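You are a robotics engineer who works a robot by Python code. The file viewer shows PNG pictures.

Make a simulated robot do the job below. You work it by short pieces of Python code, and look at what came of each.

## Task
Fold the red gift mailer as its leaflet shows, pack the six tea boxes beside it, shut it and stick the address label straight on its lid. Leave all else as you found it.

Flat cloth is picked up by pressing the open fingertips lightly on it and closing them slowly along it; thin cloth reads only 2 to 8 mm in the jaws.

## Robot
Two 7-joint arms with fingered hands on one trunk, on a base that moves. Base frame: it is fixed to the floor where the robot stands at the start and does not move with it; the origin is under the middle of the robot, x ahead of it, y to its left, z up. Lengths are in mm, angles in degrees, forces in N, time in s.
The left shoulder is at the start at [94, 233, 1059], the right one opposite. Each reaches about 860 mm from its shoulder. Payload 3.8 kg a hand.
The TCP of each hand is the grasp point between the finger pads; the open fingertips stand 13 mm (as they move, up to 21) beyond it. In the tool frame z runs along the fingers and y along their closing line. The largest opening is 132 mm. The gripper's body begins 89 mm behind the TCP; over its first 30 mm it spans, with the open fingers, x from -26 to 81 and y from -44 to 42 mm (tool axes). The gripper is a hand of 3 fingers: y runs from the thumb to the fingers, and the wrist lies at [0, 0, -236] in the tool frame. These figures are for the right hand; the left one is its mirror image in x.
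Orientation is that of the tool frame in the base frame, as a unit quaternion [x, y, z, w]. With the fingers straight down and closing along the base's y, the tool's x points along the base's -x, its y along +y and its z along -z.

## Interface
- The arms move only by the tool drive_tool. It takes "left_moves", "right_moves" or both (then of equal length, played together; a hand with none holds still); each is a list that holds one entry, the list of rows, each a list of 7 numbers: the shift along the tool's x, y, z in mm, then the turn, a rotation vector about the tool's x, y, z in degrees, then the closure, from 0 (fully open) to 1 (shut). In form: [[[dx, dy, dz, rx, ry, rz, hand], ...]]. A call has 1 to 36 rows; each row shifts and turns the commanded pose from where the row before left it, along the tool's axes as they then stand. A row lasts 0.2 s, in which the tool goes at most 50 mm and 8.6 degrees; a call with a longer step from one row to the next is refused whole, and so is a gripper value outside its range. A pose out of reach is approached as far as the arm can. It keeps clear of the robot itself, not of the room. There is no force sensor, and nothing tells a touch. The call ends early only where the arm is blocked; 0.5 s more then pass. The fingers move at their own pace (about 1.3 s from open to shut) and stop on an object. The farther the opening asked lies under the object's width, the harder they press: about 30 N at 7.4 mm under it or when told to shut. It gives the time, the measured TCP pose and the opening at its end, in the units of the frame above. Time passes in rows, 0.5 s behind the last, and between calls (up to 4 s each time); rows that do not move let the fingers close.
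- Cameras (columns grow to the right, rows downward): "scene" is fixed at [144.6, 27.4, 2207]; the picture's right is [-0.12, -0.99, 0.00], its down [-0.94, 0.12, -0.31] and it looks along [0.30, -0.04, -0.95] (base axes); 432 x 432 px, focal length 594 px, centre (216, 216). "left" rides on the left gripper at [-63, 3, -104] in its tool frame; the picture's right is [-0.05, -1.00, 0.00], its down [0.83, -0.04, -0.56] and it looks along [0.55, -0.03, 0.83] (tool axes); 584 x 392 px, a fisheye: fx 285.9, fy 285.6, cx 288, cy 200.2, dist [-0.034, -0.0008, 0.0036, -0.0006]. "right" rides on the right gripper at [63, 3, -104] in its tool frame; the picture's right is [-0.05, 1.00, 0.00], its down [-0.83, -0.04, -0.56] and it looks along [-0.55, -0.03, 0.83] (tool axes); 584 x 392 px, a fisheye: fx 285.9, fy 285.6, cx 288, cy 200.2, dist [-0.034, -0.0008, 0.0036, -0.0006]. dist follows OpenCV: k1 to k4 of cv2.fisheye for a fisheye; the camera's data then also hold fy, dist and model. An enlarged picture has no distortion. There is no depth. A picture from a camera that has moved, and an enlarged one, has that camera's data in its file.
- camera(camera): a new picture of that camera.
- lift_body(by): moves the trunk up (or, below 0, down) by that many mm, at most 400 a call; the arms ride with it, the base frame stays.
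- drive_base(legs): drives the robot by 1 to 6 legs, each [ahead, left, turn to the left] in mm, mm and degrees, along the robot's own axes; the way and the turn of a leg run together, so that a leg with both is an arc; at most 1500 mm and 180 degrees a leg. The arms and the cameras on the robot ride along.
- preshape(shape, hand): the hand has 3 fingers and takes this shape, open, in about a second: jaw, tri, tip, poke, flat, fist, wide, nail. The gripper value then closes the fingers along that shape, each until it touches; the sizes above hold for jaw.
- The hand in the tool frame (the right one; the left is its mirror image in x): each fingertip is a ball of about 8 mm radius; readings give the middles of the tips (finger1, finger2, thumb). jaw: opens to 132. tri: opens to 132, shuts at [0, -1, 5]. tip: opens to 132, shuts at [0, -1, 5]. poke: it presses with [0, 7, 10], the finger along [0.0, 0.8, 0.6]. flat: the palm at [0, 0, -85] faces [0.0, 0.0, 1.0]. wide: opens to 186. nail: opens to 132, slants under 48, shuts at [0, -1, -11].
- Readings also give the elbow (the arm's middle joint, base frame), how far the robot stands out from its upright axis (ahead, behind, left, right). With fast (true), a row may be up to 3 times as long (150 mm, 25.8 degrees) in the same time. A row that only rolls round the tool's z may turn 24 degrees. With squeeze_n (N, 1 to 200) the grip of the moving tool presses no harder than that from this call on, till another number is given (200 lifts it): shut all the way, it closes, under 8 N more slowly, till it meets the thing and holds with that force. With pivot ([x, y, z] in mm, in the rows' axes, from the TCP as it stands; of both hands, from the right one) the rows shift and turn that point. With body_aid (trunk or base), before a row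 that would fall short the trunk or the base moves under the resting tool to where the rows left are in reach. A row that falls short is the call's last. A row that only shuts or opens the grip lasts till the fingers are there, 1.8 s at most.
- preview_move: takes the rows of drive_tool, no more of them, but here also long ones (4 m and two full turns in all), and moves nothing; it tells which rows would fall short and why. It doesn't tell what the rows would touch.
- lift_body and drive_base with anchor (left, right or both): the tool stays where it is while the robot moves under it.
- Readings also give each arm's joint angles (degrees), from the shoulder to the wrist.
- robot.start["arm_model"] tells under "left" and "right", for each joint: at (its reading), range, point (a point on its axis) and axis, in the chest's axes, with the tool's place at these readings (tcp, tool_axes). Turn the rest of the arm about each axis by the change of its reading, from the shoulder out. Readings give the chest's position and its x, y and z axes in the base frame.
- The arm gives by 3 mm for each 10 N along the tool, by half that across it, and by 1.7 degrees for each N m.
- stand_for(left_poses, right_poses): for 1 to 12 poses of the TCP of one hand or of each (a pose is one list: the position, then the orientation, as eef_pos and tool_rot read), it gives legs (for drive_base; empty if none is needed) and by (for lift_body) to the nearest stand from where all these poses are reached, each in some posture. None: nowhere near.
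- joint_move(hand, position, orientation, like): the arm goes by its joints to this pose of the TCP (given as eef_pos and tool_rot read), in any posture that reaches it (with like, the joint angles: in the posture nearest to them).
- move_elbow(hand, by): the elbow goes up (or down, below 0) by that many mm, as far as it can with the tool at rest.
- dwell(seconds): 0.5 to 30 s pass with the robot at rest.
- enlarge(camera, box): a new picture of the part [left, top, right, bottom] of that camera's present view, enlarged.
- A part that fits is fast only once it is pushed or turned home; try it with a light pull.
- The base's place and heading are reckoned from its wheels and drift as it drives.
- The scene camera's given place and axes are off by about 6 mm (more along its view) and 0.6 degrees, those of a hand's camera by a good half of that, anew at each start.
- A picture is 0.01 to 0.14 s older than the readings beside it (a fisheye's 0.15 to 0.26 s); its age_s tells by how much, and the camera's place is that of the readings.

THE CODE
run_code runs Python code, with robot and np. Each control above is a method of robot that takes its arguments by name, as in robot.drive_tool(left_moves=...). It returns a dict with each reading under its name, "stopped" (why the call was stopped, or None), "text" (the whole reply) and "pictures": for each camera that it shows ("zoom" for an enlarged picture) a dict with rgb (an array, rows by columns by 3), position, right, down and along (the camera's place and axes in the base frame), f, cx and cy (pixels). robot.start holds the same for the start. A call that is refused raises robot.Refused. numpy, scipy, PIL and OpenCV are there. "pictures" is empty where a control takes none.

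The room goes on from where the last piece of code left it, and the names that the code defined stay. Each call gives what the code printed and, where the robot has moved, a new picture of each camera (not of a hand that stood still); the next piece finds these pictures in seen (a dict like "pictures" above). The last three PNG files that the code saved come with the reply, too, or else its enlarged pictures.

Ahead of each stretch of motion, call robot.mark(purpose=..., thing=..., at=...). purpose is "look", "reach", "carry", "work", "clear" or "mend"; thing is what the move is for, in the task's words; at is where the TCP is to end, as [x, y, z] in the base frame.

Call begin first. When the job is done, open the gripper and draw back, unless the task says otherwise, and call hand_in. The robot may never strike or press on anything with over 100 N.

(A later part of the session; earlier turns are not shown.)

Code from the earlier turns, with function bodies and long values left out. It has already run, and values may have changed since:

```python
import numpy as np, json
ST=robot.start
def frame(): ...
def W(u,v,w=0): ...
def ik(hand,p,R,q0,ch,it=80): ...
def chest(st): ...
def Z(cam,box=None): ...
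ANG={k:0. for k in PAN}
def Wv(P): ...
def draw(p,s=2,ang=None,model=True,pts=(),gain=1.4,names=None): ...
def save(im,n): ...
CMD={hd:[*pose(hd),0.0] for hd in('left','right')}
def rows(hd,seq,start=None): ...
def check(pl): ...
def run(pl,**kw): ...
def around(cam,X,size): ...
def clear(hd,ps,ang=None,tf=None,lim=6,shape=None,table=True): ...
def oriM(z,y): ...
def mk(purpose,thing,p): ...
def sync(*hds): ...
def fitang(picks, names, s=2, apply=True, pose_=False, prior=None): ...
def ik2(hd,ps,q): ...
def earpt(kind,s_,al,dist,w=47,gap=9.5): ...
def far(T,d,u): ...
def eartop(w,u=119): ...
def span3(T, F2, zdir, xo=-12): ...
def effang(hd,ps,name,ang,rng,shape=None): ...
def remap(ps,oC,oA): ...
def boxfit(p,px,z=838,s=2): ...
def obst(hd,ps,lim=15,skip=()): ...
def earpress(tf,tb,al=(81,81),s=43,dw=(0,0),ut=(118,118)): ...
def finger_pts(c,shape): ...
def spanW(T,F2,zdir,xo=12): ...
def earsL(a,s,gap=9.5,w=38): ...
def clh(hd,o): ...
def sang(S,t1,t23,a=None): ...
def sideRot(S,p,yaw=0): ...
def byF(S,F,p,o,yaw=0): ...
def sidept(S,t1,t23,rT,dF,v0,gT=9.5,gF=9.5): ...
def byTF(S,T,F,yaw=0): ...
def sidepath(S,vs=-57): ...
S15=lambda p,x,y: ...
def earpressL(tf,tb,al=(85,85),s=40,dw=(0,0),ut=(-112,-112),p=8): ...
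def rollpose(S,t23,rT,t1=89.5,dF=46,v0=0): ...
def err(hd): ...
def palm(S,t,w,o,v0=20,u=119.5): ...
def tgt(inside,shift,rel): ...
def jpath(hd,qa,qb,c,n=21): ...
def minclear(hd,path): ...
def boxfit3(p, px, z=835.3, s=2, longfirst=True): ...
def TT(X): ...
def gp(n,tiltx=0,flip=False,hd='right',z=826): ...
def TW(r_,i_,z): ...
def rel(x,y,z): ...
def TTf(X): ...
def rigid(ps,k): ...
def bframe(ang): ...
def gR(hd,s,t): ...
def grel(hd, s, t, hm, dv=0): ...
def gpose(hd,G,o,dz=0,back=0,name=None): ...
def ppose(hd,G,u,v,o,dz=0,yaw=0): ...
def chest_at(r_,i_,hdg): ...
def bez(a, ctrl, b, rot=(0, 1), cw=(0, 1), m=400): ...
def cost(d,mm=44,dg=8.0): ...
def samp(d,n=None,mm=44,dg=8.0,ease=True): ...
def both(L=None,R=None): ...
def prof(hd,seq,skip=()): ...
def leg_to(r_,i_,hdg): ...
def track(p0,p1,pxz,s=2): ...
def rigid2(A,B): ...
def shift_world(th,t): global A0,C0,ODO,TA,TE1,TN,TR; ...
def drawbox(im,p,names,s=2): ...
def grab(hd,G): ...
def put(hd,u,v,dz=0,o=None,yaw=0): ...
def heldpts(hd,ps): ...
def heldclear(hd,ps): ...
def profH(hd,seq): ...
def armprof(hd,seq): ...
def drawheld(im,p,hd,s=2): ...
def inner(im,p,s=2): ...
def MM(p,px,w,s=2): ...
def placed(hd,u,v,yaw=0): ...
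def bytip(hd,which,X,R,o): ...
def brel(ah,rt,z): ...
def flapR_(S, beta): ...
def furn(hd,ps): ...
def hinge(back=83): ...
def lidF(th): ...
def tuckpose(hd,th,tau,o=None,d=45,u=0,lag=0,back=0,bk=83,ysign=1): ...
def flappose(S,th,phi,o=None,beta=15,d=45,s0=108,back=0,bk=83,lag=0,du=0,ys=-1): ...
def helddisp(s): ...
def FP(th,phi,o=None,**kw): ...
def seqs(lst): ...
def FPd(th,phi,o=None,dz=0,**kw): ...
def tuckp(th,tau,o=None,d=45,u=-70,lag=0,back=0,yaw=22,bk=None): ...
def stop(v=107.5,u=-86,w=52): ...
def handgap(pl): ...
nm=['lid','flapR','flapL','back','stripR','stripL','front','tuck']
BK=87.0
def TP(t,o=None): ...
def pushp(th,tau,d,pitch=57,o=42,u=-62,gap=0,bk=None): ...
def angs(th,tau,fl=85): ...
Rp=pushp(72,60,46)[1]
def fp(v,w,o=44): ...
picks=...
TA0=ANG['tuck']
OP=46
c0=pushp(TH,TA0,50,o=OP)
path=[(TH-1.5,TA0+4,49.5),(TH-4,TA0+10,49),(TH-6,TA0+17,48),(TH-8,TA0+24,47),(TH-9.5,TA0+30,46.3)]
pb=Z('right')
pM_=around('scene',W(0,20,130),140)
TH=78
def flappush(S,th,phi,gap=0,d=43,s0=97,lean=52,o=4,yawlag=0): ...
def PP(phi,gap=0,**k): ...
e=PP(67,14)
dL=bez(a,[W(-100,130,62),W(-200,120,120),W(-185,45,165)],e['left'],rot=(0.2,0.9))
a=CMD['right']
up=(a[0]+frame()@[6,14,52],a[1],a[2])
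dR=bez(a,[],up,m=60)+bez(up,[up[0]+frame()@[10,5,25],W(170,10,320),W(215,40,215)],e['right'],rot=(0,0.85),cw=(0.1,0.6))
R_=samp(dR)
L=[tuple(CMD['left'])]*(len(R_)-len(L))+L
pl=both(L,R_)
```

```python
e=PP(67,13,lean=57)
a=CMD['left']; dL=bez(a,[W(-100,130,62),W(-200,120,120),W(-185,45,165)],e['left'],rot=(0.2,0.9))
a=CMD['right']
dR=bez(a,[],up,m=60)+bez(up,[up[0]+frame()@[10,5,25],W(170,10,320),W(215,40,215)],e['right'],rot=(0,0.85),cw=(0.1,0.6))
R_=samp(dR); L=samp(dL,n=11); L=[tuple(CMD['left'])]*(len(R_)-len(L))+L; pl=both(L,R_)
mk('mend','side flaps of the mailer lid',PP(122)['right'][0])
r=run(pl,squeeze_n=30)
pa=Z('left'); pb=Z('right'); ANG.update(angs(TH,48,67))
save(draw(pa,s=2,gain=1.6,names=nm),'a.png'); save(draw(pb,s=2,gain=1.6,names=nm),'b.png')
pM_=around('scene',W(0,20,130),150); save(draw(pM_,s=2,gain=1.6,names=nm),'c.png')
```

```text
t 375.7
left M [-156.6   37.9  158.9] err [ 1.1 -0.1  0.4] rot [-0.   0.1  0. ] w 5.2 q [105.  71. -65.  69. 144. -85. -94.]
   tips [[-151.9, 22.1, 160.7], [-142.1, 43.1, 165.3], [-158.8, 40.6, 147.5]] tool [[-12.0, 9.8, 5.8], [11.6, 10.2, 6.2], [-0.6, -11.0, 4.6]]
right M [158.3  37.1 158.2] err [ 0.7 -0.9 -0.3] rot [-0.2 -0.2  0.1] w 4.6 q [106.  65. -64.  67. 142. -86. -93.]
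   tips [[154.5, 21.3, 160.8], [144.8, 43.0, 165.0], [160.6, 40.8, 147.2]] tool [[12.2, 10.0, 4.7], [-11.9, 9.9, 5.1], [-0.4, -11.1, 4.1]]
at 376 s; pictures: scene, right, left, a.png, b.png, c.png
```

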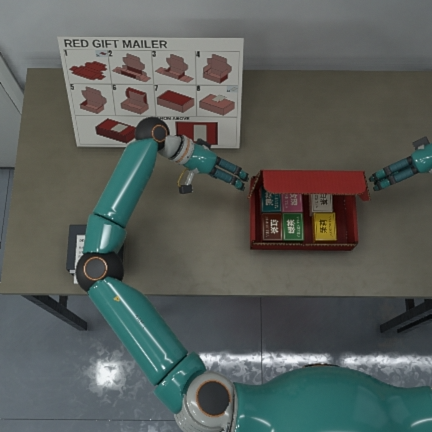

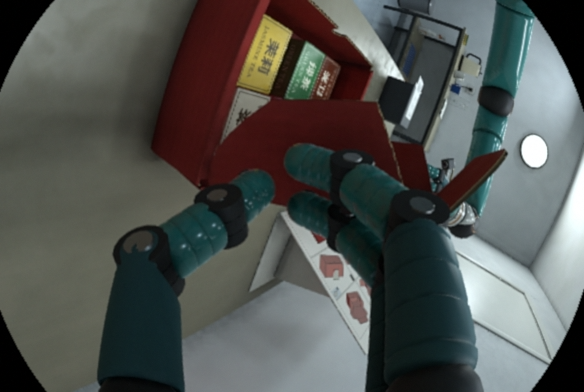

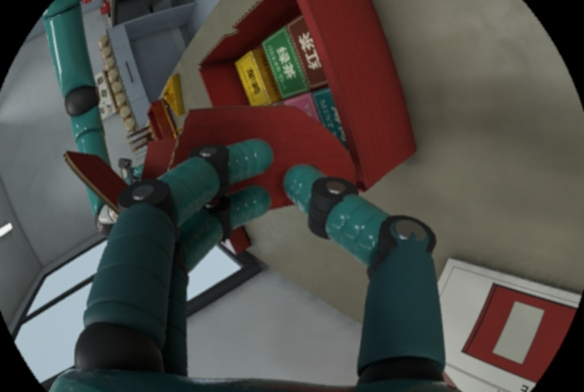

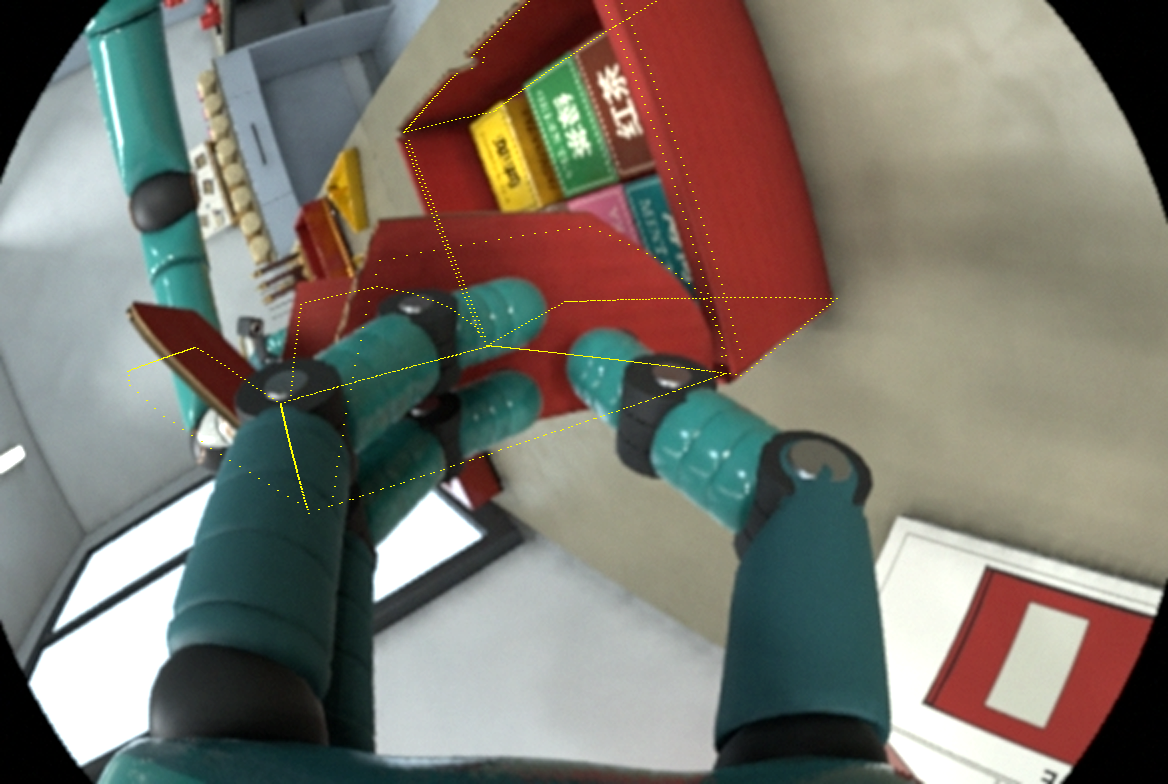

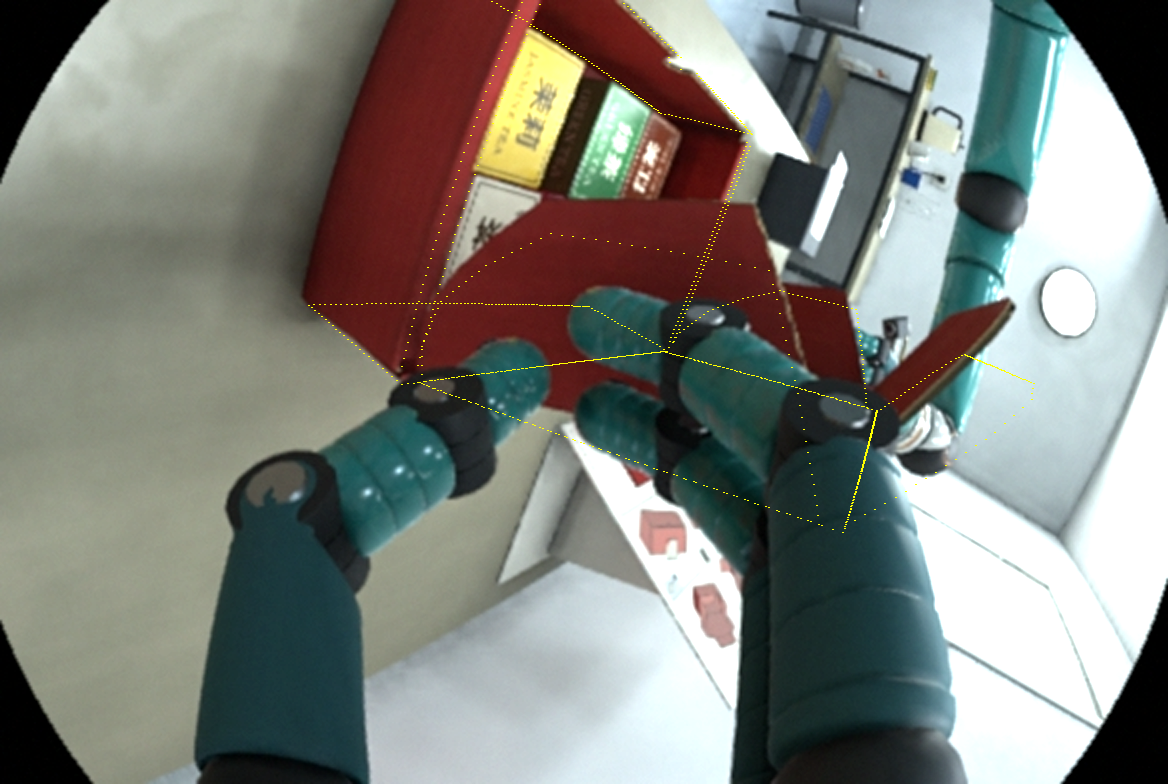

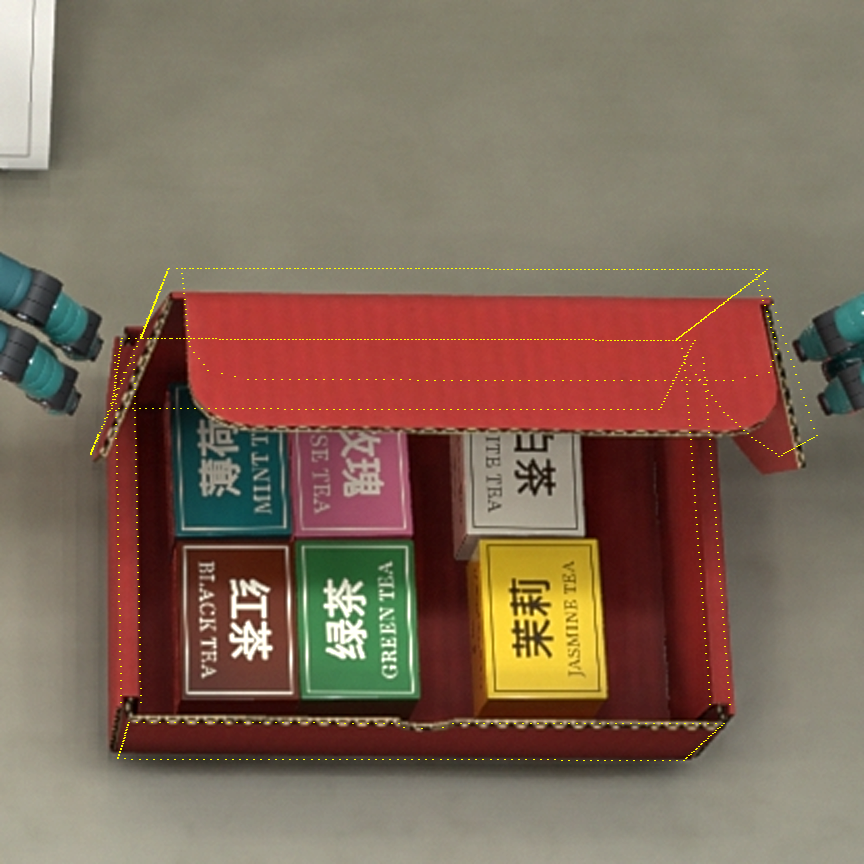

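```python
picks=[(pM_,(172,293),'lid',(-113,307)),(pM_,(772,299),'lid',(113,307)),(pM_,(100,461),'flapL',(-177,277)),(pM_,(802,467),'flapR',(177,277)),(pM_,(240,428),'tuck',(-88,374)),(pM_,(735,434),'tuck',(88,374)),
 (pa,(380,220),'flapL',(-177,277)),(pa,(590,213),'flapL',(-177,221)),(pb,(755,206),'flapR',(177,277)),(pb,(548,199),'flapR',(177,221)),(pa,(296,282),'flapR',(177,277)),(pb,(846,288),'flapL',(-177,277))]
x=fitang(picks,['lid','tuck','flapL','flapR'],pose_=True); TH=180-BK-ANG['lid']; print(TH)
sync('left','right')
ph0=round((ANG['flapL']+ANG['flapR'])/2)
lst=[PP(ph0,6,lean=57),PP(ph0,0,lean=57)]+[PP(p,0,lean=57) for p in np.linspace(ph0,121,9)[1:]]
pl=seqs(lst+[lst[-1]]*5); check(pl); print(max(np.linalg.norm(x[3:6]) for x in rows('right',pl['right'])))
```

```text
{'lid': np.float64(19.1), 'tuck': np.float64(51.5), 'flapL': np.float64(69.7), 'flapR': np.float64(70.9)} [ 0.8 -1.3 -0.7] res [1.2 2.1 2.3 1.6 2.4 1.9 1.9 1.9 2.2 0.8 4.7 5.1]
73.9198126707308
left 15 rows; ik err 0.0 margin 18 q [ 61.  78. -23. 126.  74. -36.  -3.] elbow [-511. -294.  187.]
right 15 rows; ik err 0.0 margin 19 q [ 67.  73. -28. 125.  72. -39.  -2.] elbow [ 512. -289.  177.]
every row is in reach
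left fingertips at the last pose, as now bent (base frame): [[589.0, -147.0, 953.0], [610.0, -137.0, 960.0], [600.0, -131.0, 938.0]]
right fingertips at the last pose, as now bent (base frame): [[568.0, -329.0, 954.0], [587.0, -344.0, 959.0], [575.0, -347.0, 938.0]]
6.3750000000000115
at 376 s; pictures: scene
```

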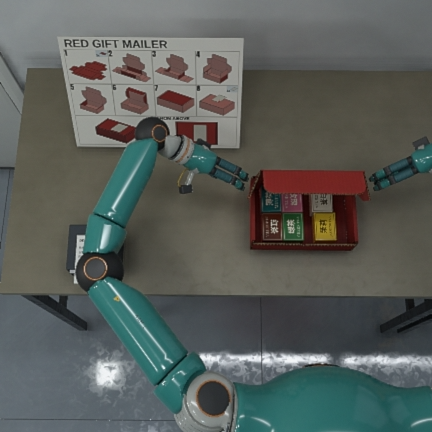

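```python
lst=[PP(ph0,6,lean=57),PP(ph0,0,lean=57)]+[PP(p,0,lean=57) for p in np.linspace(ph0,118,8)[1:]]
pl=seqs(lst+[lst[-1]]*2)
r=run(pl,squeeze_n=30)
pa=Z('left'); pb=Z('right'); ANG.update(flapL=118,flapR=118)
save(draw(pa,s=2,gain=1.6,names=nm),'a.png'); save(draw(pb,s=2,gain=1.6,names=nm),'b.png')
pM_=around('scene',W(0,20,130),150); save(draw(pM_,s=2,gain=1.6,names=nm),'c.png')
```

```text
t 378.4
left M [-109.9   13.   149.1] err [-1.9 -0.6 -0.6] rot [ 0.1 -0.  -0.1] w 4.6 q [120.  94. -98. 126.  81.  -7.   0.]
   tips [[-94.6, 5.9, 152.5], [-107.7, 26.7, 158.7], [-111.5, 14.8, 137.4]] tool [[-12.4, 10.3, 6.2], [12.9, 9.6, 4.9], [-0.6, -11.0, 4.6]]
right M [108.5  12.1 150.4] err [ 0.5 -1.5  0.7] rot [ 0.1 -0.1 -0.1] w 3.9 q [117.  89. -93. 124.  75.  -9.   6.]
   tips [[93.2, 5.9, 155.1], [104.6, 25.4, 160.1], [111.0, 14.5, 139.1]] tool [[11.3, 11.4, 6.1], [-11.8, 10.6, 5.9], [-0.4, -11.1, 4.1]]
at 378 s; pictures: scene, right, left, a.png, b.png, c.png
```

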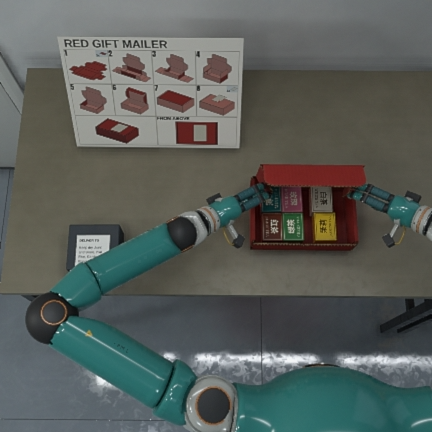

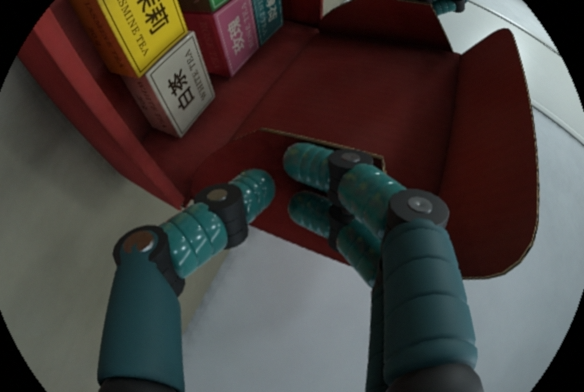

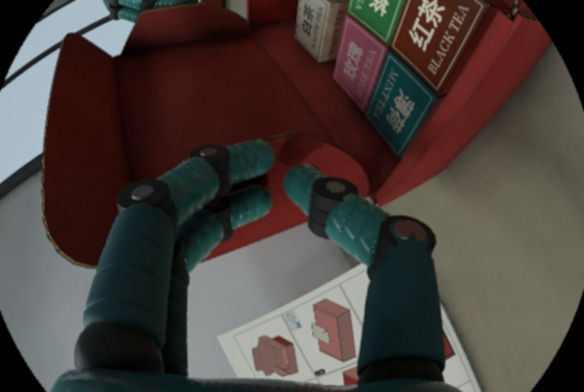

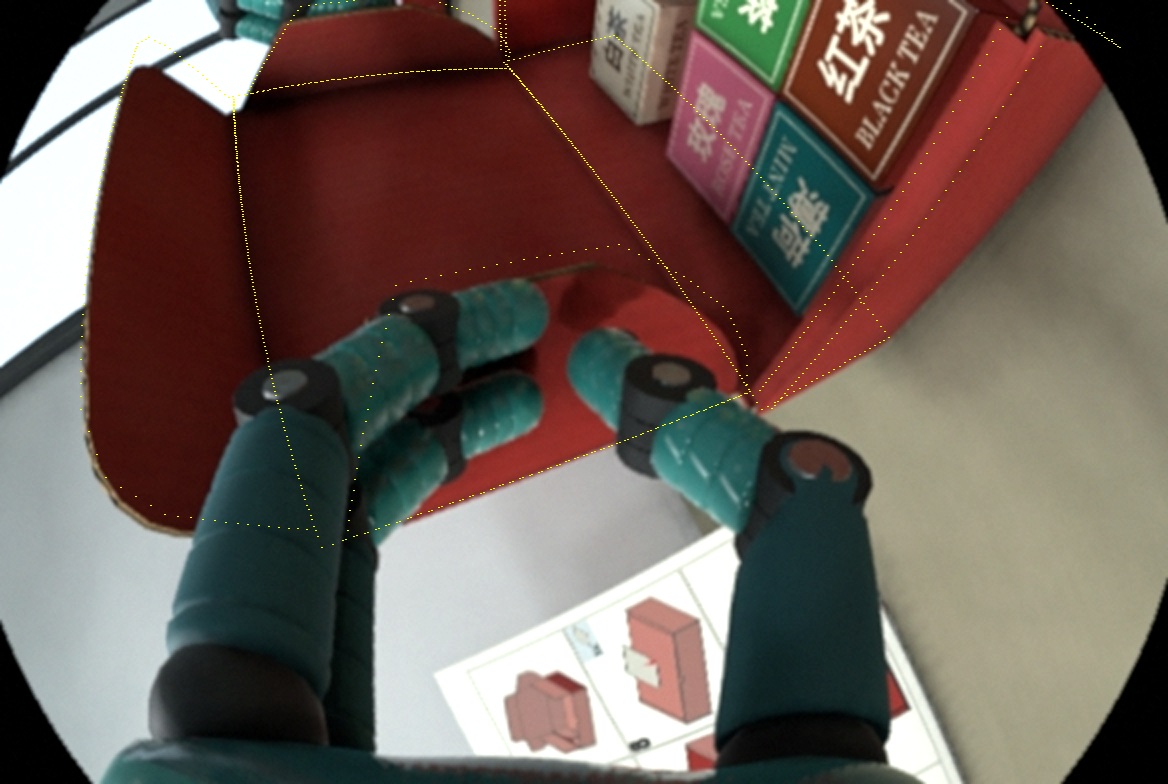

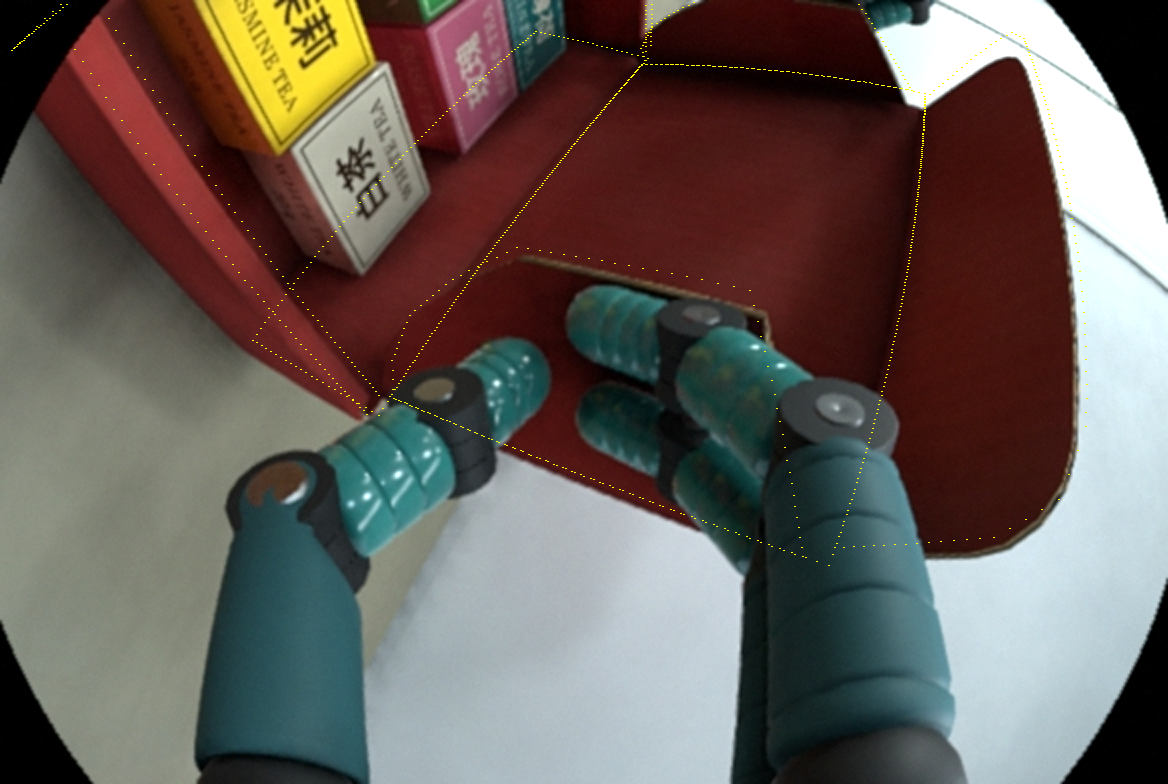

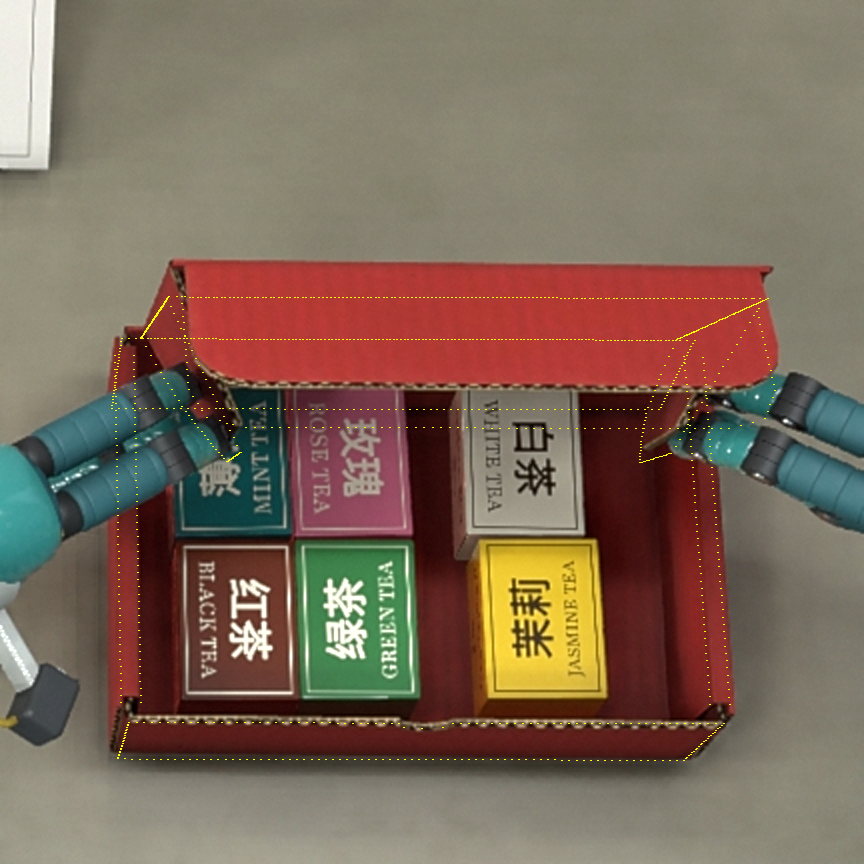

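```python
picks=[(pM_,(172,261),'lid',(-113,307)),(pM_,(772,267),'lid',(113,307)),(pM_,(240,383),'tuck',(-88,374)),(pM_,(735,390),'tuck',(88,374)),(pM_,(240,425),'flapL',(-177,277)),(pM_,(644,446),'flapR',(177,221)),
 (pa,(598,265),'flapL',(-177,221)),(pb,(765,313),'flapR',(177,277)),(pb,(520,258),'flapR',(177,221)),(pa,(288,22),'flapR',(177,277))]
x=fitang(picks,['lid','tuck','flapL','flapR']); print(180-BK-ANG['lid'])
```

```text
{'lid': np.float64(14.9), 'tuck': np.float64(51.2), 'flapL': np.float64(117.9), 'flapR': np.float64(116.6)} [] res [2.7 2.2 2.4 2.2 0.8 1.8 1.1 2.8 3.7 1. ]
78.1262252671976
at 378 s; pictures: none, as the robot has not moved
```

```python
sync('left','right'); TH=78
out=PP(92,16,lean=57,yawlag=-12)
e=pushp(78,50,49,o=46,gap=15)
a=CMD['left']; s0_=stop(120,-100,58); s1_=stop(106.5)
dL=bez(a,[],out['left'],m=60)+bez(out['left'],[W(-185,30,160),W(-205,125,115)],s0_,rot=(0,0.8))+bez(s0_,[W(-86,116,52)],s1_,m=60)
a=CMD['right']
dR=bez(a,[],out['right'],m=60)+bez(out['right'],[W(200,15,180),W(205,15,335),W(40,22,312)],e,rot=(0.1,0.9),cw=(0.4,0.9))
R_=samp(dR); L=samp(dL,n=12); pl=both(L,R_); check(pl)
for an in((79,46,85),(74,56,85)):
    for hd in pl: print([round(min(list(clear(hd,s,angs(*an),lim=40).values())+[40])) for s in pl[hd]])
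print([furn('left',s)['leaf'][0] for s in L])
```

```text
left 20 rows; ik err 0.0 margin 21 q [ 86.  48. -33.  65. 106. -79. -64.] elbow [-370. -170.  154.]
right 20 rows; ik err 0.0 margin 23 q [ 146.   32.  -77.   76.   85.  -92. -105.] elbow [ 217. -173.  425.]
every row is in reach
left fingertips at the last pose, as now bent (base frame): [[674.0, -176.0, 856.0], [698.0, -177.0, 856.0], [688.0, -162.0, 841.0]]
right fingertips at the last pose, as now bent (base frame): [[617.0, -192.0, 1079.0], [620.0, -169.0, 1079.0], [635.0, -183.0, 1092.0]]
[-10, -10, -1, 18, 35, 40, 38, 28, 16, 14, 11, 1, 1, 1, 1, 1, 1, 1, 1, 1]
[-10, -3, 24, 34, 40, 40, 37, 30, 26, 18, 16, 18, 19, 19, 18, 16, 14, 11, 8, 7]
[-10, -10, 0, 19, 36, 40, 38, 29, 16, 14, 11, 1, 1, 1, 1, 1, 1, 1, 1, 1]
[-10, -2, 25, 35, 40, 40, 40, 37, 35, 35, 38, 40, 40, 40, 40, 40, 38, 35, 31, 28]
[216, 214, 213, 206, 185, 158, 132, 109, 92, 81, 77, 85]
at 378 s; pictures: scene
```

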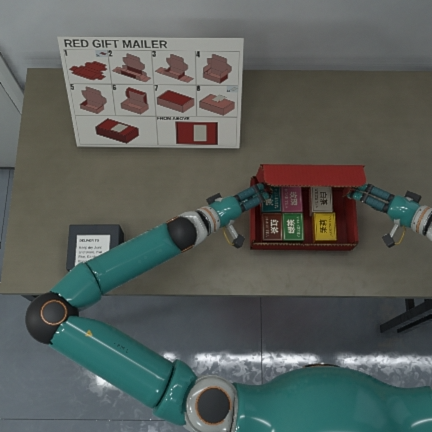

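```python
s1_=stop(107.5); a=CMD['left']
dL=bez(a,[],out['left'],m=60)+bez(out['left'],[W(-185,30,160),W(-205,125,115)],s0_,rot=(0,0.8))+bez(s0_,[W(-86,116,52)],s1_,m=60)
L=samp(dL,n=14); pl=both(L,R_)
mk('reach','front tuck of the mailer lid',e[0])
r=run(pl,squeeze_n=30)
pb=Z('right'); ANG.update(angs(78,51,87))
save(draw(around('left',W(-116,70,80),110),s=2,gain=1.8,model=False),'a.png'); save(draw(pb,s=2,gain=1.6,names=nm),'b.png')
pM_=around('scene',W(0,20,130),150); save(draw(pM_,s=2,gain=1.6,names=nm),'c.png')
```

```text
t 384.3
left M [-85.4 106.9  52. ] err [ 0.6 -0.6  0. ] rot [0.2 0.  0.1] w 5.5 q [105.  60. -77.  66. 141. -62. -76.]
   tips [[-73.8, 94.8, 57.2], [-75.5, 119.8, 56.2], [-89.0, 106.3, 40.6]] tool [[-12.1, 11.5, 5.5], [12.9, 9.6, 4.9], [-0.6, -11.0, 4.6]]
right M [-62.   45.8 289.7] err [-0.   3.1 -0.3] rot [-0.  -0.1  0. ] w 44.9 q [ 140.   30.  -67.   75.   77.  -99. -107.]
   tips [[-49.6, 23.7, 268.2], [-73.7, 23.1, 268.5], [-62.4, 74.6, 302.9]] tool [[12.4, 30.2, 6.0], [-11.7, 30.6, 5.4], [-0.4, -31.4, 4.6]]
at 384 s; pictures: scene, right, left, a.png, b.png, c.png
```

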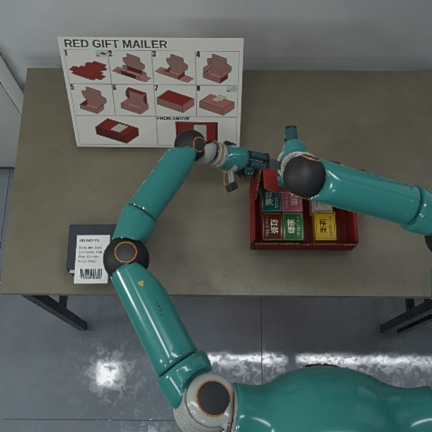

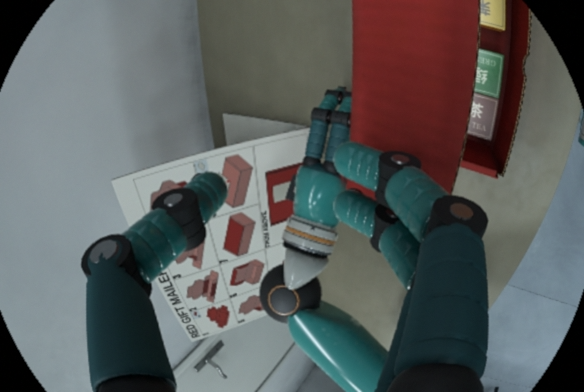

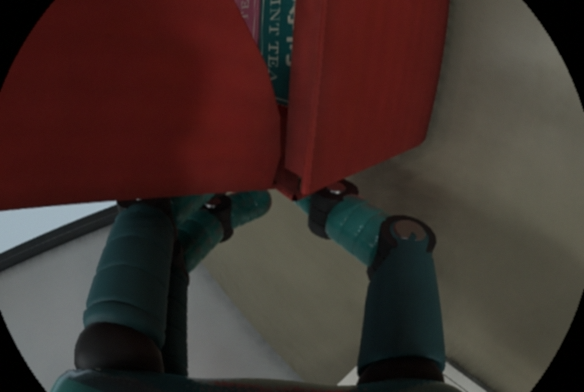

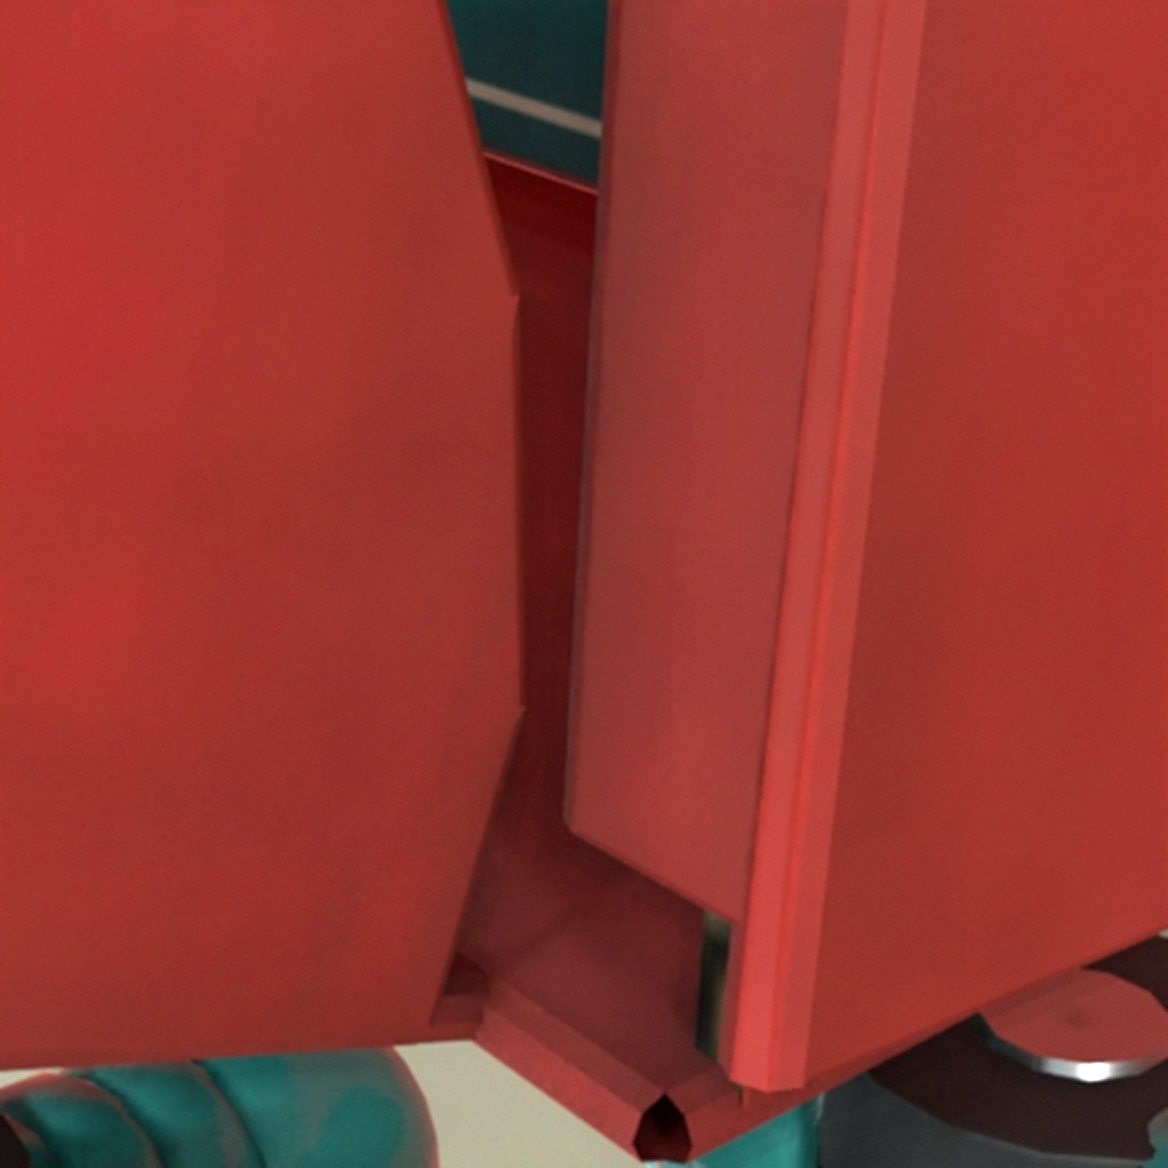

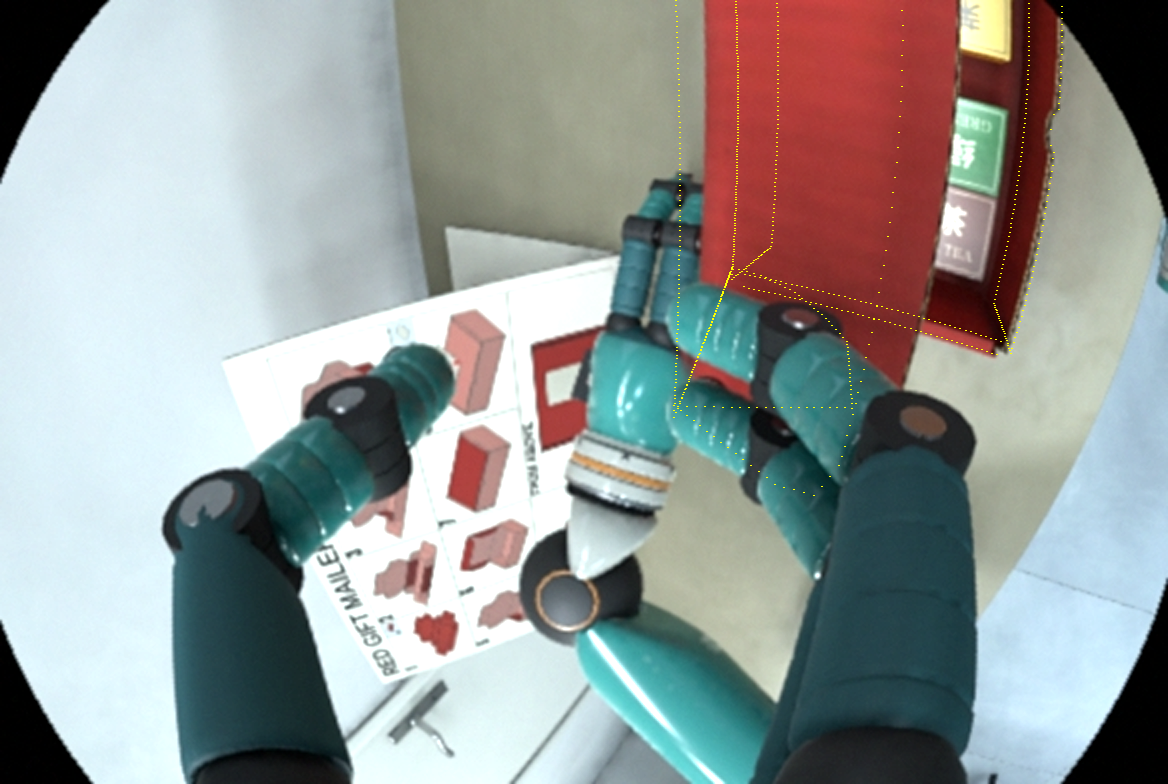

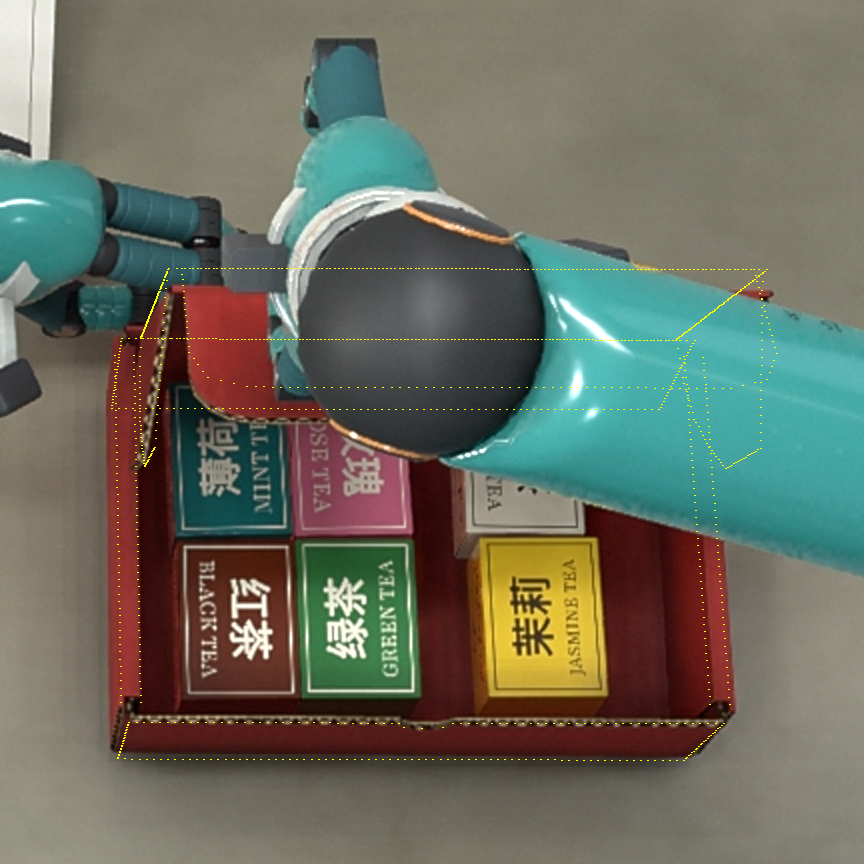

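```python
picks=[(pM_,(172,287),'lid',(-113,307)),(pM_,(772,293),'lid',(113,307)),(pM_,(138,466),'flapL',(-177,277)),(pM_,(240,417),'tuck',(-88,374))]
x=fitang(picks,['lid','tuck','flapL']); TH=180-BK-ANG['lid']; TA0=ANG['tuck']; print(TH,TA0)
sync('right'); OP=46
path=[(TH-1.5,TA0+5,48.5),(TH-4,TA0+12,47.8),(TH-6.5,TA0+20,47),(TH-9,TA0+27,46),(TH-13,84,44.7),(56,87,43.5)]
R_=[pushp(TH,TA0,49,o=OP,gap=9),pushp(TH,TA0,49,o=OP)]+[pushp(*p,o=OP) for p in path]
mk('work','front tuck and lid of the mailer',pushp(22,98,37)[0])
r=run(both(R=R_),squeeze_n=30)
pb=Z('right'); ANG.update(angs(path[-1][0],path[-1][1],86))
save(draw(Z('left'),s=2,gain=1.8,names=nm),'a.png'); save(draw(pb,s=2,gain=1.6,names=nm),'b.png')
pM_=around('scene',W(0,20,130),150); save(draw(pM_,s=2,gain=1.6,names=nm),'c.png')
```

```text
{'lid': np.float64(18.2), 'tuck': np.float64(51.2), 'flapL': np.float64(81.9)} [] res [2.  2.1 0.8 1.9]
74.8190392337396 51.21797241770087
t 386.4
left M [-85.6 106.7  51.7] err [ 0.4 -0.8 -0.3] rot [0.2 0.  0.1] w 5.5 q [105.  60. -77.  66. 141. -62. -76.]
   tips [[-74.0, 94.6, 56.9], [-75.7, 119.6, 55.9], [-89.1, 106.1, 40.3]] tool [[-12.1, 11.5, 5.5], [12.9, 9.6, 4.9], [-0.6, -11.0, 4.6]]
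right M [-62.9 -22.5 209.3] err [-0.9 -1.2  1.1] rot [-0.1  0.2 -0. ] w 45.9 q [ 133.   32.  -68.   98.   74. -100.  -88.]
   tips [[-50.9, -49.7, 186.1], [-75.4, -43.9, 189.7], [-63.2, 6.3, 222.5]] tool [[12.0, 35.4, 4.7], [-12.5, 28.6, 4.9], [-0.4, -31.4, 4.6]]
at 386 s; pictures: scene, right, a.png, b.png, c.png
```

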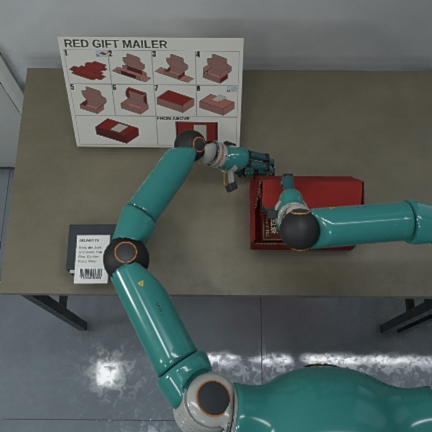

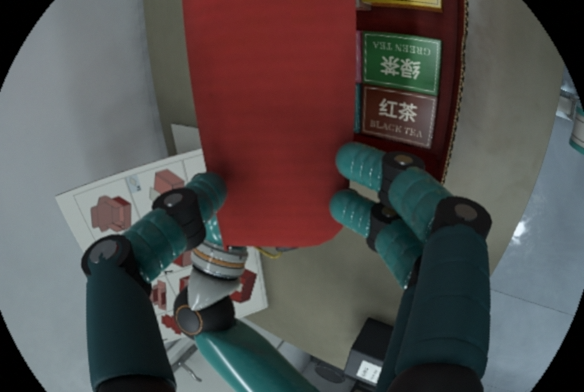

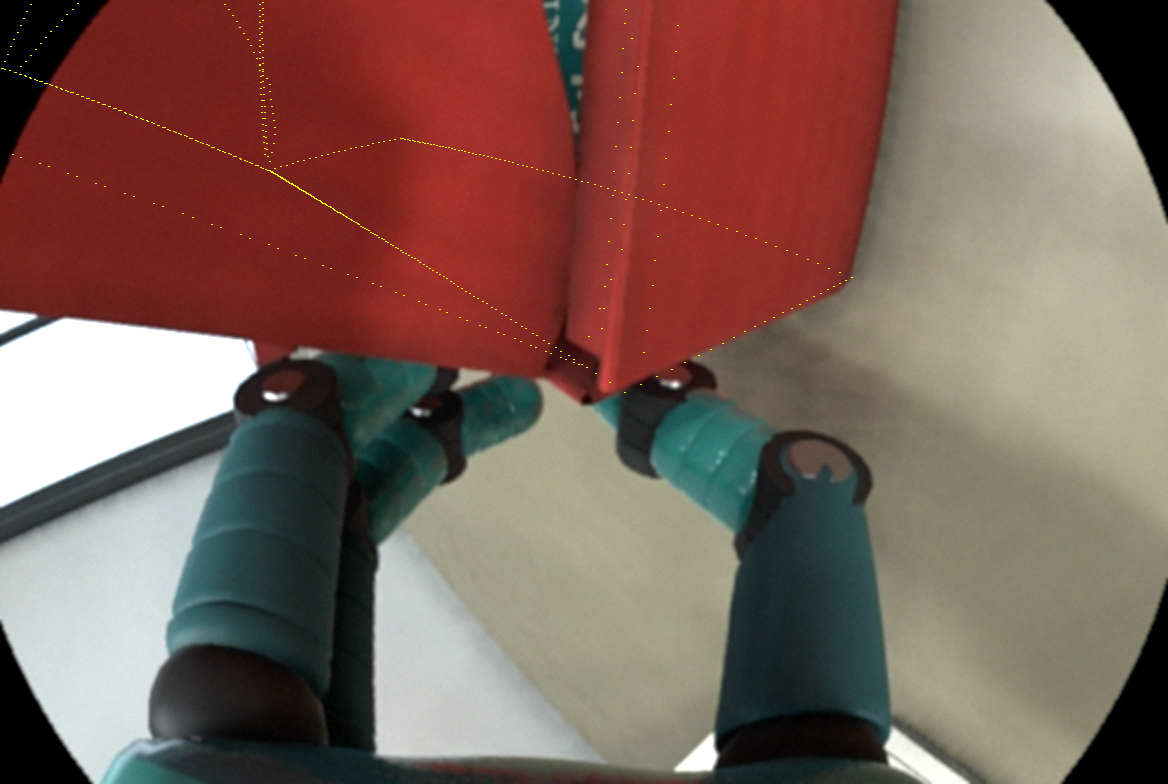

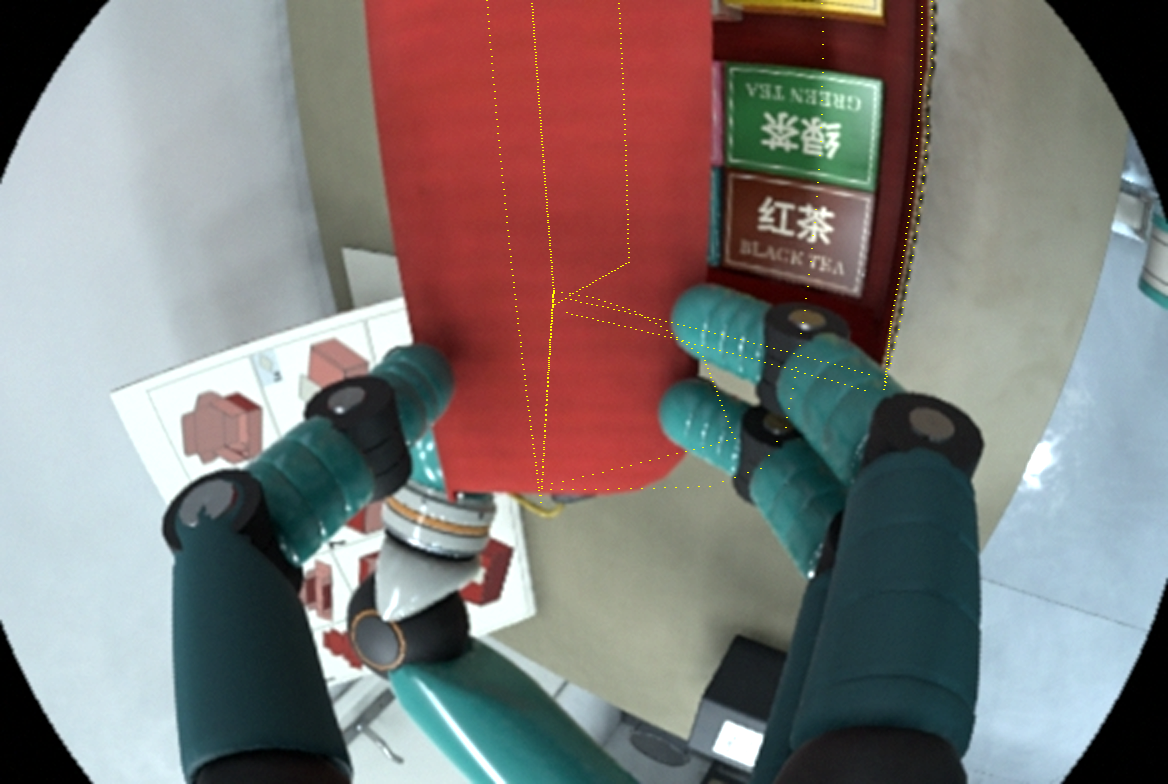

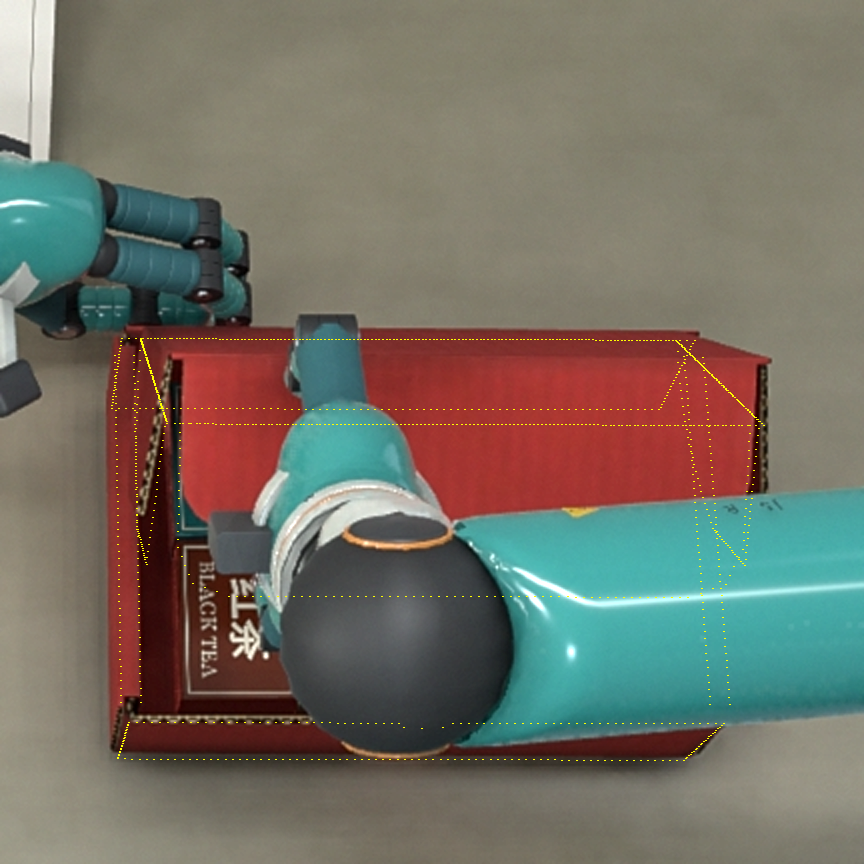

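```python
picks=[(pM_,(172,356),'lid',(-113,307)),(pM_,(771,360),'lid',(113,307)),(pM_,(141,515),'flapL',(-177,277)),(pM_,(766,490),'flapR',(167,280.6)),(pM_,(205,521),'tuck',(-99,370)),(pb,(452,497),'lid',(-113,307)),(pb,(711,100),'tuck',(0,374))]
ANG.update(angs(65,92,84)); x=fitang(picks[:-1],['lid','tuck','flapL','flapR']); print(180-BK-ANG['lid'])
save(draw(around('left',W(-116,62,80),130),s=2,gain=1.8,model=False),'a.png')
save(draw(around('scene',W(116,50,120),45),s=2,gain=2.0,model=False),'b.png')
save(draw(around('scene',W(-116,50,120),45),s=2,gain=2.0,model=False),'c.png')
```

```text
{'lid': np.float64(27.4), 'tuck': np.float64(78.2), 'flapL': np.float64(83.5), 'flapR': np.float64(81.1)} [] res [1.8 2.3 0.2 0.7 0.2 0.9]
65.64672332232556
at 386 s; pictures: a.png, b.png, c.png
```

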